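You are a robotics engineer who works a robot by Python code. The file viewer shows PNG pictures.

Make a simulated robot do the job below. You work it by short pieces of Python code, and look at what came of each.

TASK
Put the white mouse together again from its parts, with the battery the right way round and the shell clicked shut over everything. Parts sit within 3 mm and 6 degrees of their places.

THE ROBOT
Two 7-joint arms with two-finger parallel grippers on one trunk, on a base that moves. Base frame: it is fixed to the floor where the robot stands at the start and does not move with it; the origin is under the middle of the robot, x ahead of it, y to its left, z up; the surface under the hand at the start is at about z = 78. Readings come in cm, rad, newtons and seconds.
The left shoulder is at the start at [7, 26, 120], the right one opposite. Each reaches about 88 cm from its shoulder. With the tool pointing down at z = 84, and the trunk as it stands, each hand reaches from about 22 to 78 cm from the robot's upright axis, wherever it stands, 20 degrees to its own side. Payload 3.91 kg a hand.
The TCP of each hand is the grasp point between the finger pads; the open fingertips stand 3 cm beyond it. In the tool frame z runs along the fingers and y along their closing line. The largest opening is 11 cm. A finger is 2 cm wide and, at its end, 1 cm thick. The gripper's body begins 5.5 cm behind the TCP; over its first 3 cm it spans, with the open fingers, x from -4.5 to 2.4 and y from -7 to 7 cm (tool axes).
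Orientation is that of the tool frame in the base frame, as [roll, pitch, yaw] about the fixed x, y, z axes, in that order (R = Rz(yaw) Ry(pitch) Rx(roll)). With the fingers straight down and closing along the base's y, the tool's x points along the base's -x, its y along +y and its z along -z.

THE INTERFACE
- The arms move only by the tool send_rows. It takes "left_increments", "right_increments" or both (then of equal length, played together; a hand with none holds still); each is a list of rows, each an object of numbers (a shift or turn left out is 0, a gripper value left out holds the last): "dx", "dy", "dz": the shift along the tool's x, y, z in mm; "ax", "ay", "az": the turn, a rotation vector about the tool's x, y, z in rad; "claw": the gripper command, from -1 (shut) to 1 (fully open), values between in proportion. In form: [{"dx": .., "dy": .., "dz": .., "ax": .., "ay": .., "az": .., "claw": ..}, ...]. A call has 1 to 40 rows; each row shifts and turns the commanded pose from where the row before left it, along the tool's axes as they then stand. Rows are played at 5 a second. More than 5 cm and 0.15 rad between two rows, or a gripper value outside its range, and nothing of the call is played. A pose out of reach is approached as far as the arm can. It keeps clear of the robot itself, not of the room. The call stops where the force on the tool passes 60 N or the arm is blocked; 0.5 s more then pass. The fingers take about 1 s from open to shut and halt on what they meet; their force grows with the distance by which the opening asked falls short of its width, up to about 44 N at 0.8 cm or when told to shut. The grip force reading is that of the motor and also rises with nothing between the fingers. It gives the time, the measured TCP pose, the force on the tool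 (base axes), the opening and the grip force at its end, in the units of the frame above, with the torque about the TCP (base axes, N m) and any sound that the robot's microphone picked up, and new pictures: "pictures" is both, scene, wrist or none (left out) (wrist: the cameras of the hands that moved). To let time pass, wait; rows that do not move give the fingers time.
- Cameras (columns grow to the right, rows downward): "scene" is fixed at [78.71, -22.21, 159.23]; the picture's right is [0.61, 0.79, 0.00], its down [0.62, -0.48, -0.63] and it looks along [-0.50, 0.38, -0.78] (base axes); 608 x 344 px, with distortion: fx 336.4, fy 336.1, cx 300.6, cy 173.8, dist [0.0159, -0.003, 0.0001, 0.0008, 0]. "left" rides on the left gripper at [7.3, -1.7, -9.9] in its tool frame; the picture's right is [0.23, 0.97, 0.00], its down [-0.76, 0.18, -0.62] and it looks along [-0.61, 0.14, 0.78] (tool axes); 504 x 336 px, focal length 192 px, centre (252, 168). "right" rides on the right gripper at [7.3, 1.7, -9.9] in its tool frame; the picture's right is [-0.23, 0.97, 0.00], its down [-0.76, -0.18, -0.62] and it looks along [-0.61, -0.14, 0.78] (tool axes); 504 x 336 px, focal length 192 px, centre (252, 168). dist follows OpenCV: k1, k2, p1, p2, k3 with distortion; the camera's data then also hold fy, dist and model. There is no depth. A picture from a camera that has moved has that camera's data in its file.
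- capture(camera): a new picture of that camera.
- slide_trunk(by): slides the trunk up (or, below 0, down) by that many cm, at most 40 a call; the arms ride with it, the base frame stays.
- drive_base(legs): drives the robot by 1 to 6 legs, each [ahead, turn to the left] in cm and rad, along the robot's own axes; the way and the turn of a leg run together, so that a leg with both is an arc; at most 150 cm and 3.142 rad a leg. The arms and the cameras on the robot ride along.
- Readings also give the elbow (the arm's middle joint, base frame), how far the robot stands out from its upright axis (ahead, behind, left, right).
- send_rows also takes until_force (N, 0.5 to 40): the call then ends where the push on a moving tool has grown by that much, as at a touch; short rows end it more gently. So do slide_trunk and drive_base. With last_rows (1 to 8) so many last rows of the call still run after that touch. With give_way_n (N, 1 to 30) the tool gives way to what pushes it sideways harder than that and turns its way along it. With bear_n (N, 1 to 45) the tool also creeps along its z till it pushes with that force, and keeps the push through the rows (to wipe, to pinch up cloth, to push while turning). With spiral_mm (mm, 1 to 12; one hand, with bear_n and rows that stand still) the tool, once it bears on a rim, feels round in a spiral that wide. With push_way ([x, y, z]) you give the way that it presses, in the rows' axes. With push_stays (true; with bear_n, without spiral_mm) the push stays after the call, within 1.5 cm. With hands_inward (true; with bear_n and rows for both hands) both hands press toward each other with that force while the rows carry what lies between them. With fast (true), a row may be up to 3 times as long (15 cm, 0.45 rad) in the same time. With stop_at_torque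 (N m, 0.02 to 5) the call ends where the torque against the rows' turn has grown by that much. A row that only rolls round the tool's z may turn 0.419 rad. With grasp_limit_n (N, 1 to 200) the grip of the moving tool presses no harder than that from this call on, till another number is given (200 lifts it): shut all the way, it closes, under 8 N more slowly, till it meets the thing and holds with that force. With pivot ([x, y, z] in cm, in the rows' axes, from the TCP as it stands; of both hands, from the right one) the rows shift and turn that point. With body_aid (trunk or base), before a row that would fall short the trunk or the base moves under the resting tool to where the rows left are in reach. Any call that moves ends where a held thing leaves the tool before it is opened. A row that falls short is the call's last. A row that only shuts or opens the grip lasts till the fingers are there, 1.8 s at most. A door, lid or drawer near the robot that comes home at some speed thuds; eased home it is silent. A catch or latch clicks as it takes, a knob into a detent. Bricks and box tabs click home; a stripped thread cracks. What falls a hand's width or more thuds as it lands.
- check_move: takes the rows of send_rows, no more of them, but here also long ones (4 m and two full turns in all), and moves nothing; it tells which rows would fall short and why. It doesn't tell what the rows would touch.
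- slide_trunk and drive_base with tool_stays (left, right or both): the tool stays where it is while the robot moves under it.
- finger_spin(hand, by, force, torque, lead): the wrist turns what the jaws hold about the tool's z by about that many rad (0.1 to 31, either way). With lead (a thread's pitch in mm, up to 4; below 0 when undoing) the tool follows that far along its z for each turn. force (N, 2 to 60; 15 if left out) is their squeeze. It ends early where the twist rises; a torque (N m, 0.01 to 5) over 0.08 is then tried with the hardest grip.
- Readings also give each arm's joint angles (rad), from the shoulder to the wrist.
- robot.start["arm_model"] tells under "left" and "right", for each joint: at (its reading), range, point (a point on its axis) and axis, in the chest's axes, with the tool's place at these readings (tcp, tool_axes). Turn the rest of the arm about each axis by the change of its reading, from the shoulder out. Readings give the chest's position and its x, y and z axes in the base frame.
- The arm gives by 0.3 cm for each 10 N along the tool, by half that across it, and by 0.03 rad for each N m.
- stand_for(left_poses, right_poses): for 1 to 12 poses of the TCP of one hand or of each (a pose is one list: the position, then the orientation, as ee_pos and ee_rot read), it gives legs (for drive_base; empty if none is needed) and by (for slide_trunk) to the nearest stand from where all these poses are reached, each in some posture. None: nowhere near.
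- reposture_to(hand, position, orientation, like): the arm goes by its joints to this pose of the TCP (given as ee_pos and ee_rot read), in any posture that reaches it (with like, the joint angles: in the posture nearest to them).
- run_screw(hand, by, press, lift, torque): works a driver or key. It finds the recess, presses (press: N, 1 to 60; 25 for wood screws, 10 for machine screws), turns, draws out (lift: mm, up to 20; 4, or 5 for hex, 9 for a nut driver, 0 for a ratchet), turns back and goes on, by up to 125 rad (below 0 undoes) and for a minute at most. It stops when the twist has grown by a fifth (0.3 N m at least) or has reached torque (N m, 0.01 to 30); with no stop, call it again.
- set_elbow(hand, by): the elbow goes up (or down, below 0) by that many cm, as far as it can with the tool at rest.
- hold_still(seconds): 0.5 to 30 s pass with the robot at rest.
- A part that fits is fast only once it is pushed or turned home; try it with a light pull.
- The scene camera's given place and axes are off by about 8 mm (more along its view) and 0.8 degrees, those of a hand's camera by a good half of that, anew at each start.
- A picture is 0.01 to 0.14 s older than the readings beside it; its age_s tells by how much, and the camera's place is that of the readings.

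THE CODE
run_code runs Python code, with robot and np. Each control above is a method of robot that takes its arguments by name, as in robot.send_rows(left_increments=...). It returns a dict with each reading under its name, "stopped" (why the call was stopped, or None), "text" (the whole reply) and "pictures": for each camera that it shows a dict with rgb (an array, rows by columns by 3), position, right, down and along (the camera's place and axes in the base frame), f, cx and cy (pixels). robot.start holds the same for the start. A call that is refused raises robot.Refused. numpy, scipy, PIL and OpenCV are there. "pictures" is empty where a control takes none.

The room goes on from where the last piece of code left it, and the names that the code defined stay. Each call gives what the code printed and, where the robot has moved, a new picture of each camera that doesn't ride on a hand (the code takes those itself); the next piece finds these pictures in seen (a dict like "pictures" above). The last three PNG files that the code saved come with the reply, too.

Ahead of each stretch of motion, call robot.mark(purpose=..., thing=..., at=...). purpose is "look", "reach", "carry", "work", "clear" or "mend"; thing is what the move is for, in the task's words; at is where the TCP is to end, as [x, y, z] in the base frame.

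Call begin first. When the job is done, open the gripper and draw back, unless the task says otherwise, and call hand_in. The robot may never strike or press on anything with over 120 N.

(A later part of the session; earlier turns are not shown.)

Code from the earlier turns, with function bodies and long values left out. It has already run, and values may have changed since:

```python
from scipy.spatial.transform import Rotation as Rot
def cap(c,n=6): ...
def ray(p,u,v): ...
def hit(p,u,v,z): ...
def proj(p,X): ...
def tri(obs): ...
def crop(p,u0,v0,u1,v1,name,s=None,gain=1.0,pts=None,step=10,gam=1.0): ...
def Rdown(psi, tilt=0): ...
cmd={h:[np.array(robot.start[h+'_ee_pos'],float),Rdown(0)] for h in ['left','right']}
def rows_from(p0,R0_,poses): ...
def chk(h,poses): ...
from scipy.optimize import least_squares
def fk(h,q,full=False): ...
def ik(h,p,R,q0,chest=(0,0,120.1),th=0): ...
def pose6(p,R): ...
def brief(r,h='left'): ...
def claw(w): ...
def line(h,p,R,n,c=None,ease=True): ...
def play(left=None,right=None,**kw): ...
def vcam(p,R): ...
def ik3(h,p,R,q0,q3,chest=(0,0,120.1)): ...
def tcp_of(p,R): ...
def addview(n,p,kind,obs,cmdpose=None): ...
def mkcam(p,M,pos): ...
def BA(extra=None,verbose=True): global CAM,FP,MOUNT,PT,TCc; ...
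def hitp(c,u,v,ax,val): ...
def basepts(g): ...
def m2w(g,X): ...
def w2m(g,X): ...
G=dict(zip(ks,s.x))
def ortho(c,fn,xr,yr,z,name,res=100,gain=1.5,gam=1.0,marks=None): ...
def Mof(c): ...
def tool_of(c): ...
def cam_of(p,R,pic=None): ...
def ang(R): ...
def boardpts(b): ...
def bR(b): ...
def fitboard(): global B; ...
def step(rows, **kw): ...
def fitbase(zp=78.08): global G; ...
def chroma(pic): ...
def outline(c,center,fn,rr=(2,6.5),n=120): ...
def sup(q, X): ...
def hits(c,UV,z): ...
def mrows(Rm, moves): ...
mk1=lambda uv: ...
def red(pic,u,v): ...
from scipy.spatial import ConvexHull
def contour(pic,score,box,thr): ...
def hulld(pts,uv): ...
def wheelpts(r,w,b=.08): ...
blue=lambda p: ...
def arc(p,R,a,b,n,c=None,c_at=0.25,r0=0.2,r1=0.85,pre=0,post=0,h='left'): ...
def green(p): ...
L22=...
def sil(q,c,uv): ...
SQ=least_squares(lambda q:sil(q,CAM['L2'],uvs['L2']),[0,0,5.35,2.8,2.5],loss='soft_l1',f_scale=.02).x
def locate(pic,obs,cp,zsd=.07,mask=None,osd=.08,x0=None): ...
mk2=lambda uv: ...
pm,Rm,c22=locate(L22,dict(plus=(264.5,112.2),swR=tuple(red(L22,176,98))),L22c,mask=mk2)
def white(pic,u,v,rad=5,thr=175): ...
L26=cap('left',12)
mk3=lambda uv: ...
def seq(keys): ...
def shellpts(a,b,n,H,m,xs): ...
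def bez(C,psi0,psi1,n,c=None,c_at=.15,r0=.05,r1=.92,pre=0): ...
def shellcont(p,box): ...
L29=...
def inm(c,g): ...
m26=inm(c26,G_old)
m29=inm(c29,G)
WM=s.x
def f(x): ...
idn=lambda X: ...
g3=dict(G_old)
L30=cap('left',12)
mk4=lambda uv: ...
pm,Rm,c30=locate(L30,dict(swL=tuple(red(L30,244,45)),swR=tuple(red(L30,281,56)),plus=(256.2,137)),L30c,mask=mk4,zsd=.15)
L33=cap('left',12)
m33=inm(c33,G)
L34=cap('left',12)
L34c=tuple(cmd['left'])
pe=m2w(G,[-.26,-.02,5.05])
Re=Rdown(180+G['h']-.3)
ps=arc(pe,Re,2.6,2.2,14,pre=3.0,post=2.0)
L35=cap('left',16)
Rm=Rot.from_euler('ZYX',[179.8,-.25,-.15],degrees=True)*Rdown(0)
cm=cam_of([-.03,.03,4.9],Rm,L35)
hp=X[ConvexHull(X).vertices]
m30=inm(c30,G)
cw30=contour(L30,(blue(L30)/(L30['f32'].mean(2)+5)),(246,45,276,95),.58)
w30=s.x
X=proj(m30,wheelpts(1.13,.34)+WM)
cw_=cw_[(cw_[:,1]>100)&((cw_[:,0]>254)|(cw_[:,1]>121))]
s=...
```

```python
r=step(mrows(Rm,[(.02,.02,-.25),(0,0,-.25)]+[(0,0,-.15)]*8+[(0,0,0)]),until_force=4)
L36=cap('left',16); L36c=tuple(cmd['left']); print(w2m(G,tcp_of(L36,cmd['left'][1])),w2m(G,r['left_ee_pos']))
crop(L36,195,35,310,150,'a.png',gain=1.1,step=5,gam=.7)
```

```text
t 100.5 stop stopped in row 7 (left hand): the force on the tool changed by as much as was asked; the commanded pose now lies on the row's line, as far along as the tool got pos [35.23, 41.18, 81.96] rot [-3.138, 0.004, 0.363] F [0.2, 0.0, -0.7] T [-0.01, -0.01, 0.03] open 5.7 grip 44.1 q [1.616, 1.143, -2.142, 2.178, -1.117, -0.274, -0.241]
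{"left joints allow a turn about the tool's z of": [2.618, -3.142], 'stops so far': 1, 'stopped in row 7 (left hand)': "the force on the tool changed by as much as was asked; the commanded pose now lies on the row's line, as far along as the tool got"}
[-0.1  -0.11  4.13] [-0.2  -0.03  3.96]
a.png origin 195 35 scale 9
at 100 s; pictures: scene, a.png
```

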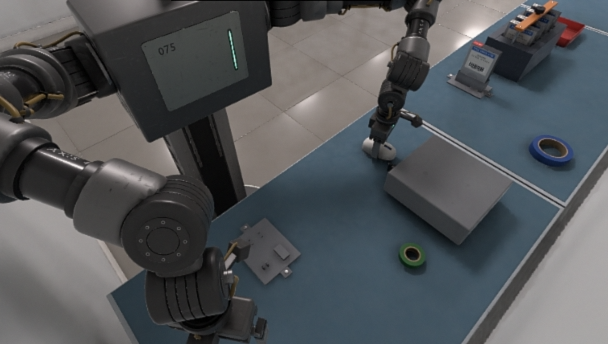

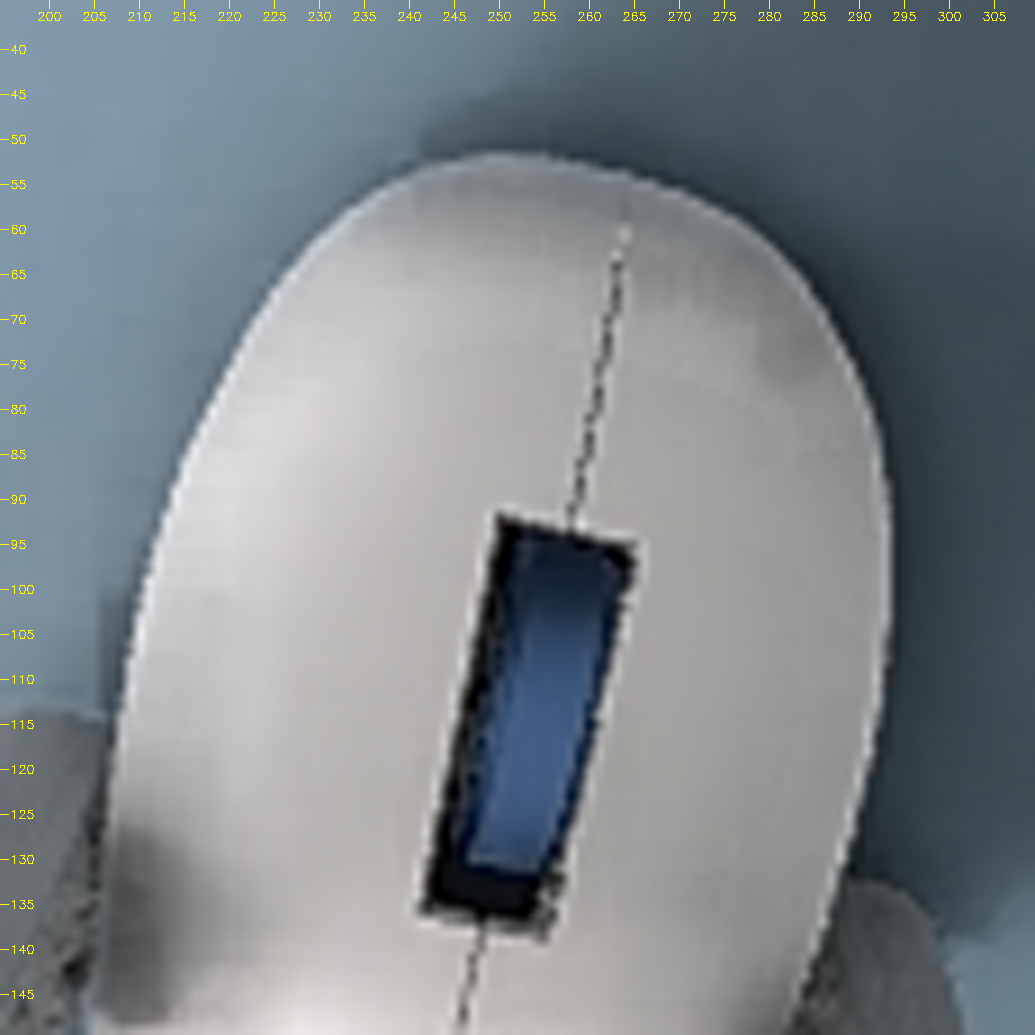

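```python
robot.mark(purpose='work',thing='white shell',at=[35.25,41.15,81.6])
r=step([dict(dz=1.3)]*6+[dict(dz=0)]*3)
L37=cap('left',12); L37c=tuple(cmd['left']); print(w2m(G,tcp_of(L37,cmd['left'][1])),w2m(G,r['left_ee_pos']))
crop(L37,195,35,310,150,'a.png',gain=1.1,step=5,gam=.7)
```

```text
t 102.4 stop None pos [35.13, 41.28, 81.69] rot [-3.137, 0.001, 0.364] F [0.7, 0.9, 11.5] T [0.0, -0.02, -0.01] open 5.7 grip 44.3 q [1.602, 1.143, -2.14, 2.171, -1.107, -0.283, -0.25]
{'left_mean force': [0.65, 0.73, 10.66], 'right_mean force': [0.17, 0.06, 0.12], "left joints allow a turn about the tool's z of": [2.618, -3.142], 'heard': 'snap', 'stops so far': 1}
[-0.11 -0.04  3.73] [-0.25  0.1   3.69]
a.png origin 195 35 scale 9
at 102 s; pictures: scene, a.png
```

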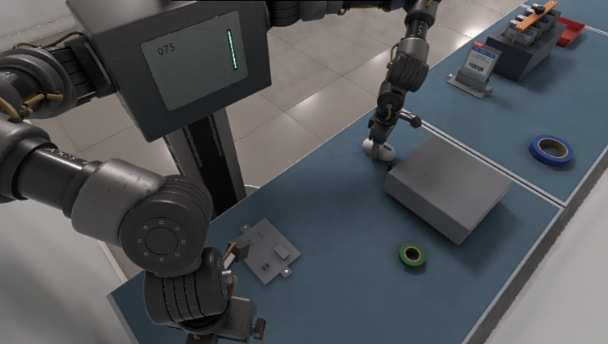

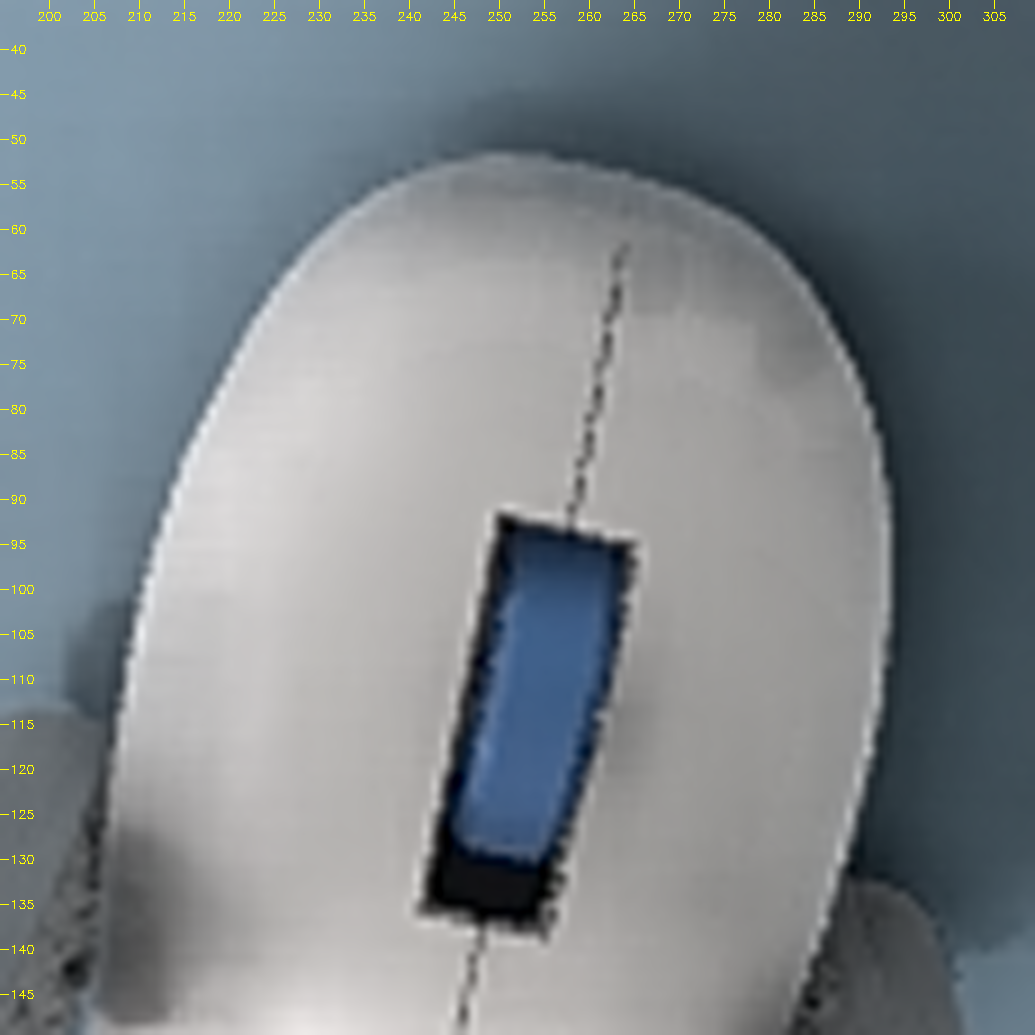

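```python
r=step([dict(dz=1.5)]*2+[dict(dz=0)]*2)
r=step([dict(dz=-3),dict(dz=-3.5),dict(dz=-2.5),dict(dz=-1.7),dict(dz=-1)]+[dict(dz=0)]*2)
L38=cap('left',12); print(w2m(G,tcp_of(L38,cmd['left'][1])),w2m(G,r['left_ee_pos']))
crop(L38,195,35,310,150,'a.png',gain=1.1,step=5,gam=.7)
for p_ in (L37,L38):
    c_=contour(p_,blue(p_),(240,90,268,138),22); print(c_.max(0),c_.min(0))
```

```text
t 103.3 stop None pos [35.13, 41.26, 81.68] rot [-3.136, -0.001, 0.364] F [-0.1, 3.4, 19.8] T [0.1, 0.03, 0.01] open 5.7 grip 44.2 q [1.599, 1.141, -2.14, 2.169, -1.107, -0.284, -0.25]
{'left_mean force': [-0.65, 2.91, 19.37], 'right_mean force': [0.34, 0.0, 0.13], "left joints allow a turn about the tool's z of": [2.618, -3.142], 'stops so far': 1}
t 104.8 stop None pos [35.28, 41.18, 82.22] rot [-3.14, 0.007, 0.364] F [-0.9, -0.2, -0.6] T [-0.02, 0.0, 0.01] open 5.7 grip 43.9 q [1.613, 1.147, -2.133, 2.182, -1.126, -0.272, -0.239]
{'left_mean force': [-0.26, -0.22, -0.76], 'right_mean force': [-0.14, -0.01, 0.21], "left joints allow a turn about the tool's z of": [2.618, -3.142], 'stops so far': 1}
[-0.02 -0.03  4.18] [-0.15 -0.05  4.22]
a.png origin 195 35 scale 9
[262.81 130.06] [245.31  94.94]
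[262.94 130.06] [245.31  94.81]
at 105 s; pictures: scene, a.png
```

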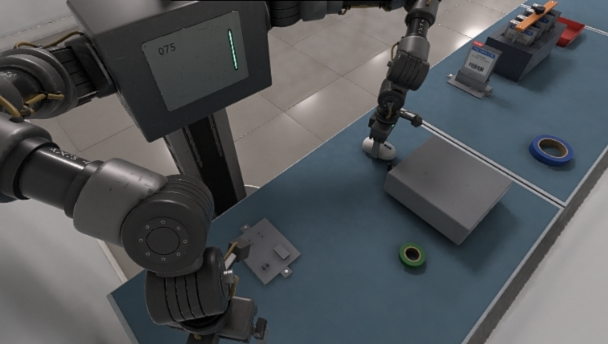

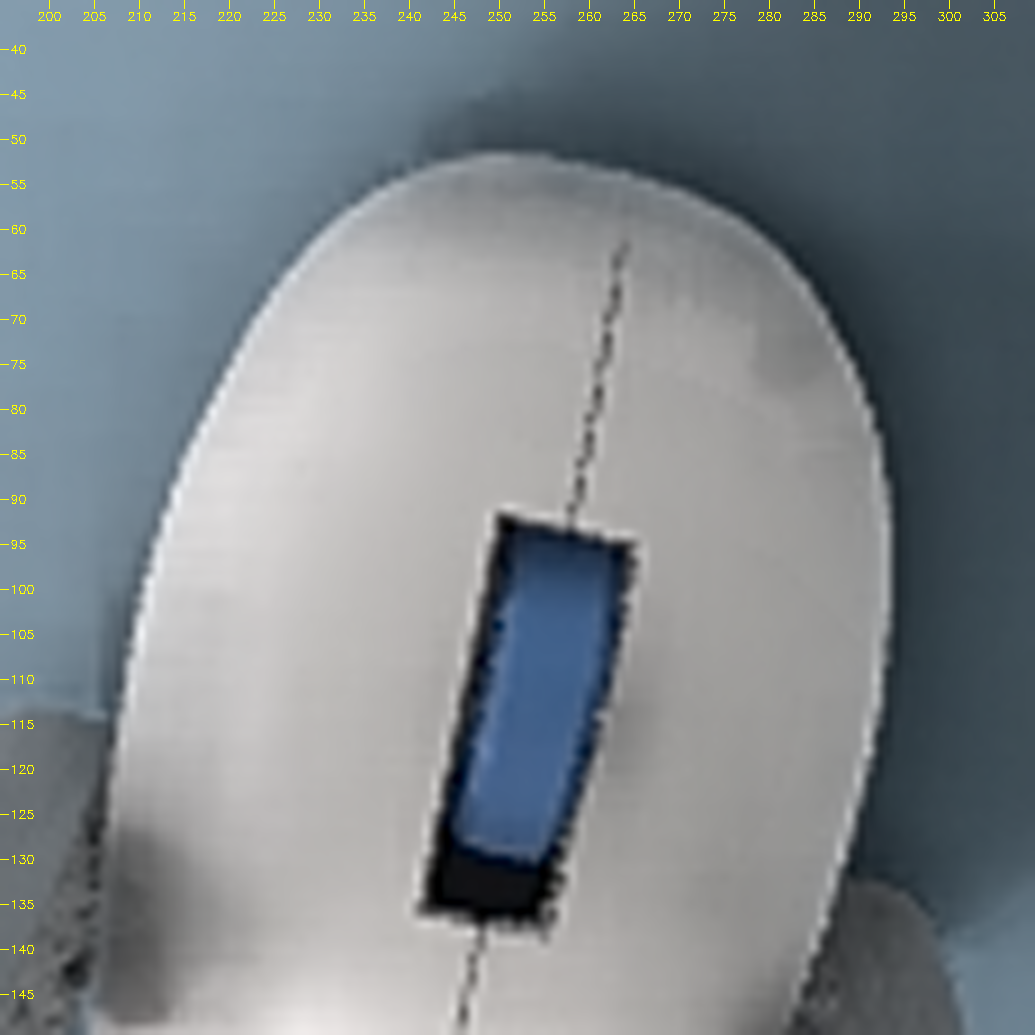

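```python
pm34,Rm34,c34=locate(L34,dict(swR=tuple(red(L34,133,20)),plus=(154,128.5),minus=(117,121.5)),L34c,mask=lambda uv:(uv[:,1]>66)&((abs(uv[:,1]-106)>10)|(uv[:,0]>150))&~((uv[:,0]>166)&(uv[:,1]>126))|((uv[:,0]>150)&(uv[:,1]>6)&(uv[:,1]<120)),zsd=.12)
m34=inm(c34,G); m22=inm(c22,g3)
VW=[(m22,L22,(164,105,206,140)),(m26,L26,(174,94,212,120)),(m29,L29,(166,36,193,80)),(m30,L30,(246,45,276,95)),(m33,L33,(170,15,198,64)),(m34,L34,(72,3,125,70))]
cws=[contour(p_,(blue(p_)/(p_['f32'].mean(2)+5)),bx,.58) for _,p_,bx in VW]
def f(x): return np.concatenate([hulld(proj(v[0],wheelpts(x[3],x[4])+x[:3]),w_) for v,w_ in zip(VW,cws)])
s=least_squares(f,[2.4,0,1.9,1.13,.34],loss='cauchy',f_scale=.4); print('wheel',s.x,np.median(abs(s.fun))); WW=s.x
for v,w_ in zip(VW,cws): print(least_squares(lambda x:hulld(proj(v[0],wheelpts(WW[3],WW[4])+[x[0],x[1],WW[2]]),w_),[2.4,0],loss='cauchy',f_scale=.4).x)
X=proj(TCc,wheelpts(WW[3],WW[4])+[2.44,0,3.61-WW[2]]); print(X.max(0))
crop(L38,235,85,272,142,'a.png',gain=2,step=5,gam=.7,pts=X[ConvexHull(X).vertices])
crop(L36,235,85,272,142,'b.png',gain=2,step=5,gam=.7)
crop(L34,70,0,150,70,'c.png',gain=2.4,step=5,gam=.7)
```

```text
outline res [-0.33 -0.35 -0.29 -0.25 -0.21 -0.21 -0.11 -0.11 -0.09 -0.2   0.08  0.08 -0.01 -0.    0.04 -0.01  0.04  0.01]
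pts only [-2.2  -8.22  3.28] -180.04 | all [-2.21 -8.23  3.31] [179.87  -0.26  -0.23] corr [ 0.15  0.18 -0.2 ] [-0.18 -0.47 -1.39] n 54 res [-0.1  0.2  0.2 -0.2  0.3 -0.4]
wheel [ 2.39 -0.08  2.06  1.15  0.32] 1.004512884031449
[ 2.39 -0.06]
[ 2.38 -0.06]
[ 2.43 -0.02]
[ 2.38 -0.11]
[ 2.41 -0.01]
[ 2.41 -0.09]
[261.74 131.57]
a.png origin 235 85 scale 19
b.png origin 235 85 scale 19
c.png origin 70 0 scale 15
at 105 s; pictures: a.png, b.png, c.png
```

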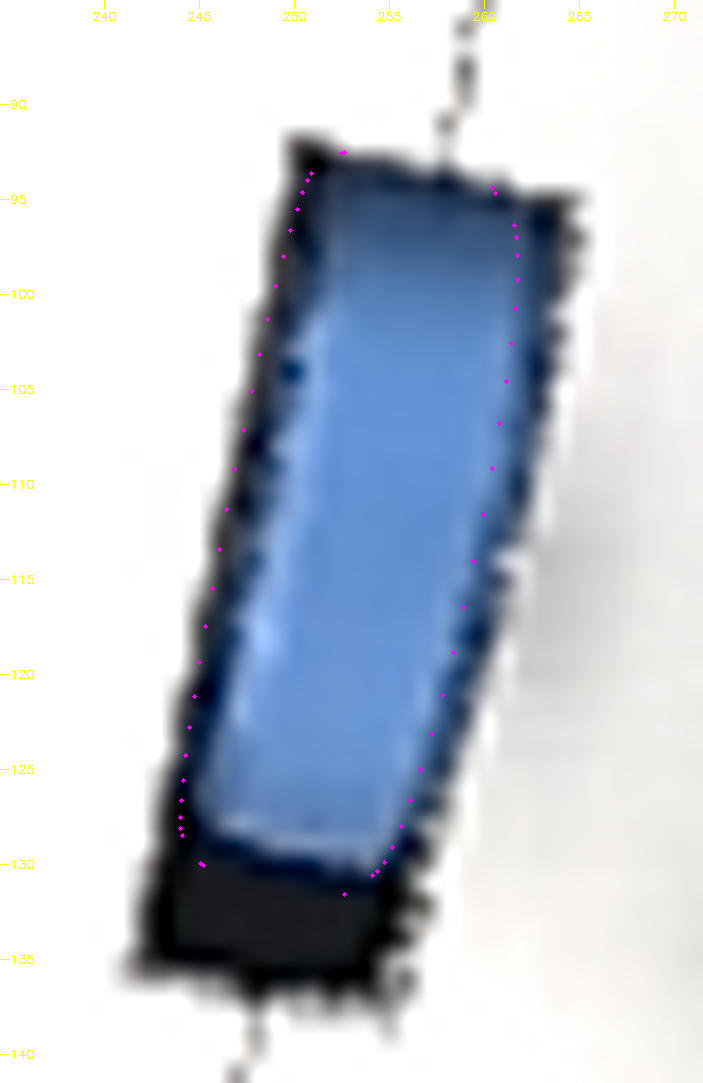

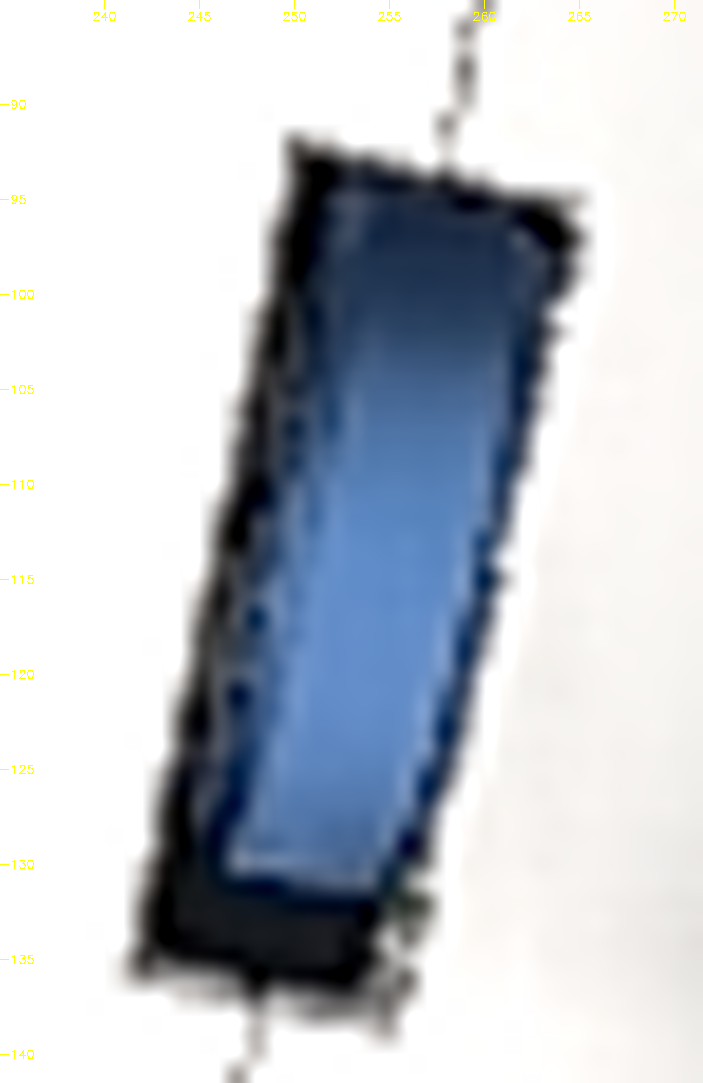

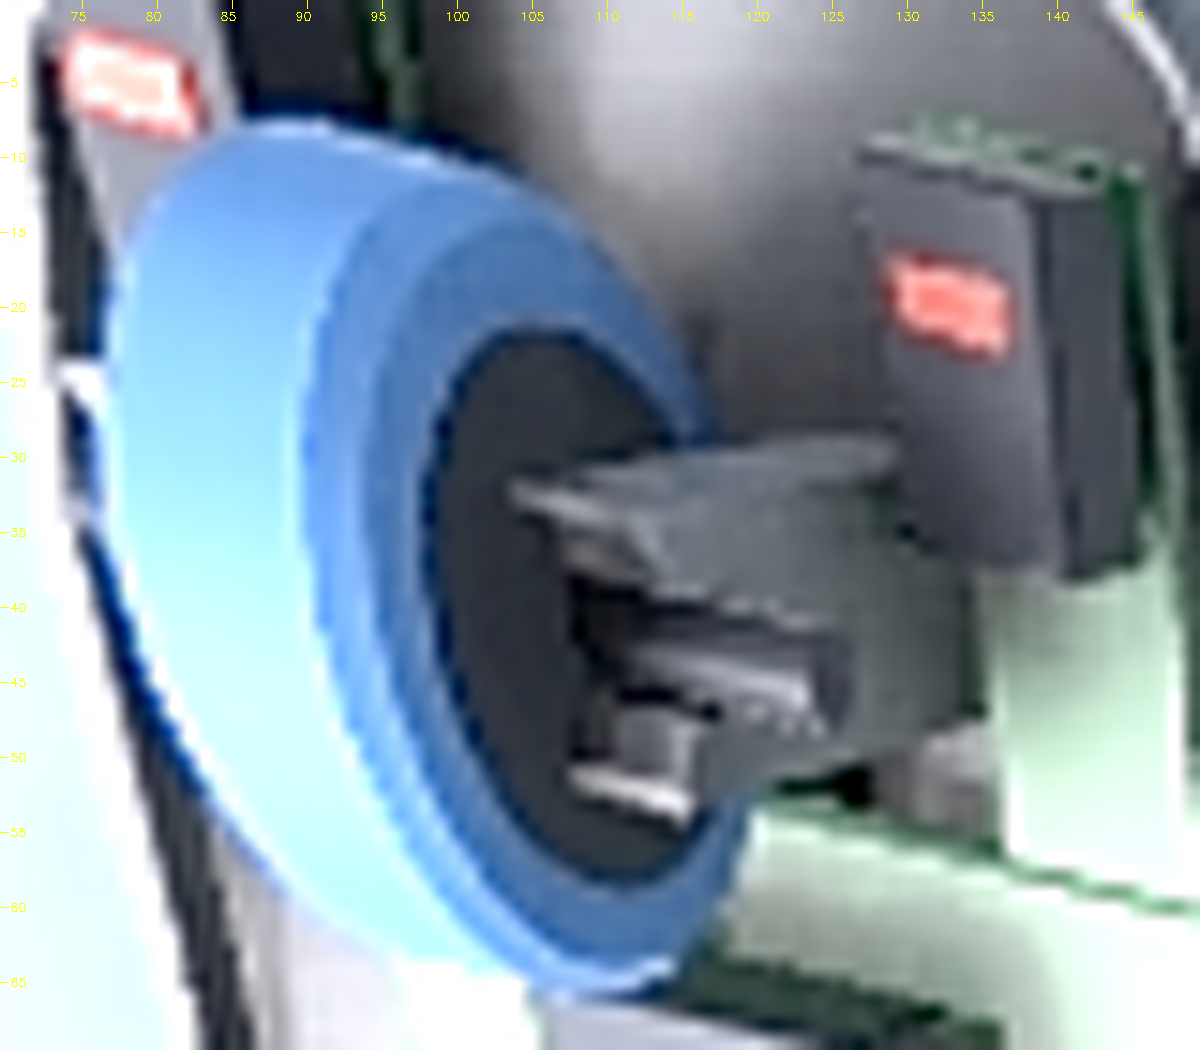

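```python
robot.mark(purpose='carry',thing='white mouse',at=[35.25,41.2,81.7])
r=step([dict(dz=2.2),dict(dz=1.8),dict(dz=1.2),dict(dz=.6),dict(dz=0)])
robot.mark(purpose='clear',thing='white mouse',at=[36.2,41.5,97])
r=step([dict(claw=claw(9)),dict(dz=-1),dict(dz=-8),dict(dz=-18),dict(dz=-28,dx=2,claw=1),dict(dz=-34,dx=3),dict(dz=-32,dx=3),dict(dz=-22,dx=2),dict(dz=-10),dict(dz=0)])
L39=cap('left',12); S3=cap('scene',8)
crop(L39,180,15,300,135,'a.png',gain=1.,step=10)
crop(S3,350,125,410,175,'b.png',gain=1.2,step=10)
```

```text
t 105.9 stop None pos [35.19, 41.24, 81.79] rot [-3.14, 0.005, 0.364] F [-0.1, 0.0, 2.4] T [0.01, -0.05, 0.0] open 5.7 grip 43.6 q [1.599, 1.145, -2.133, 2.173, -1.112, -0.283, -0.246]
{"left joints allow a turn about the tool's z of": [2.618, -3.142], 'stops so far': 1}
t 108.7 stop None pos [36.12, 41.64, 96.82] rot [-3.141, 0.006, 0.357] F [-0.9, 0.4, -0.7] T [-0.01, -0.01, -0.02] open 10.97 grip 0.1 q [2.131, 1.18, -2.162, 2.339, -1.384, 0.105, -0.108]
{"left joints allow a turn about the tool's z of": [2.793, -2.967], 'stops so far': 1}
a.png origin 180 15 scale 9
b.png origin 350 125 scale 22
at 109 s; pictures: scene, a.png, b.png
```

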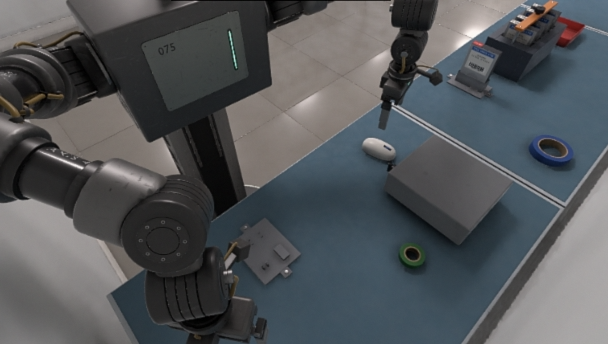

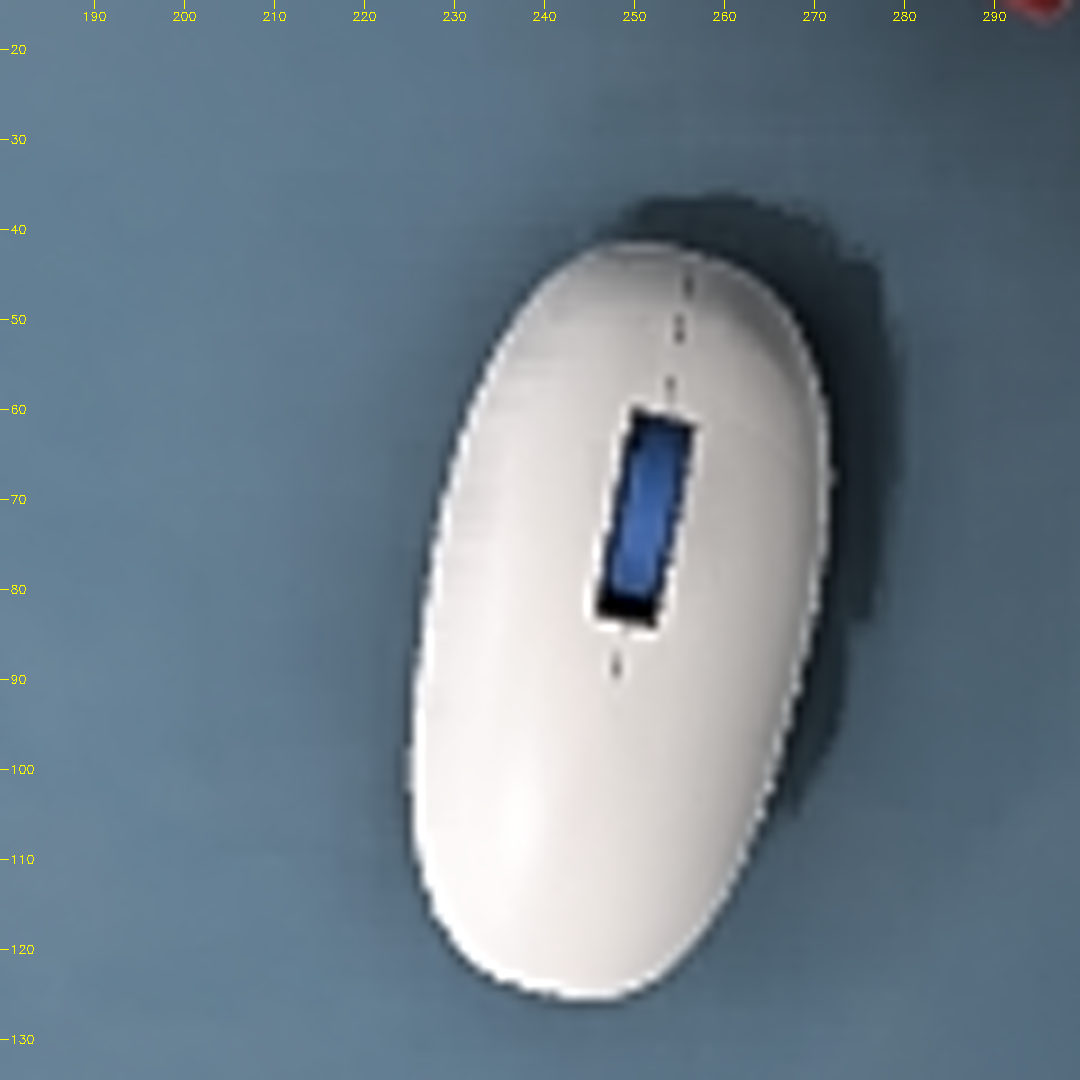

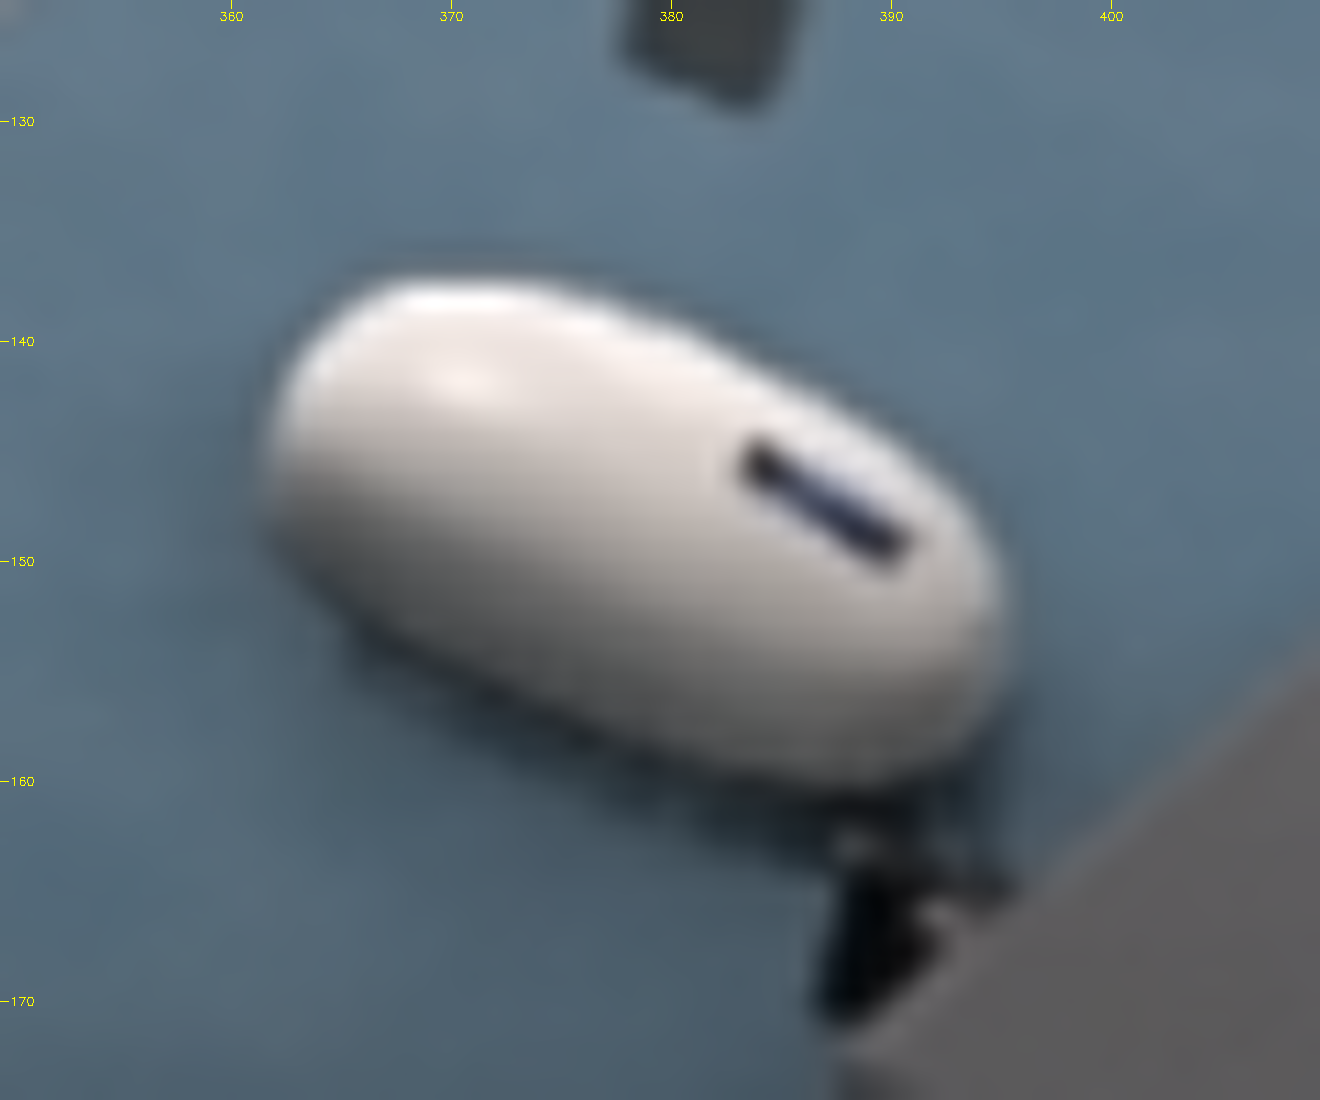

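Request:
hand_in()

```text
Handed in.
```

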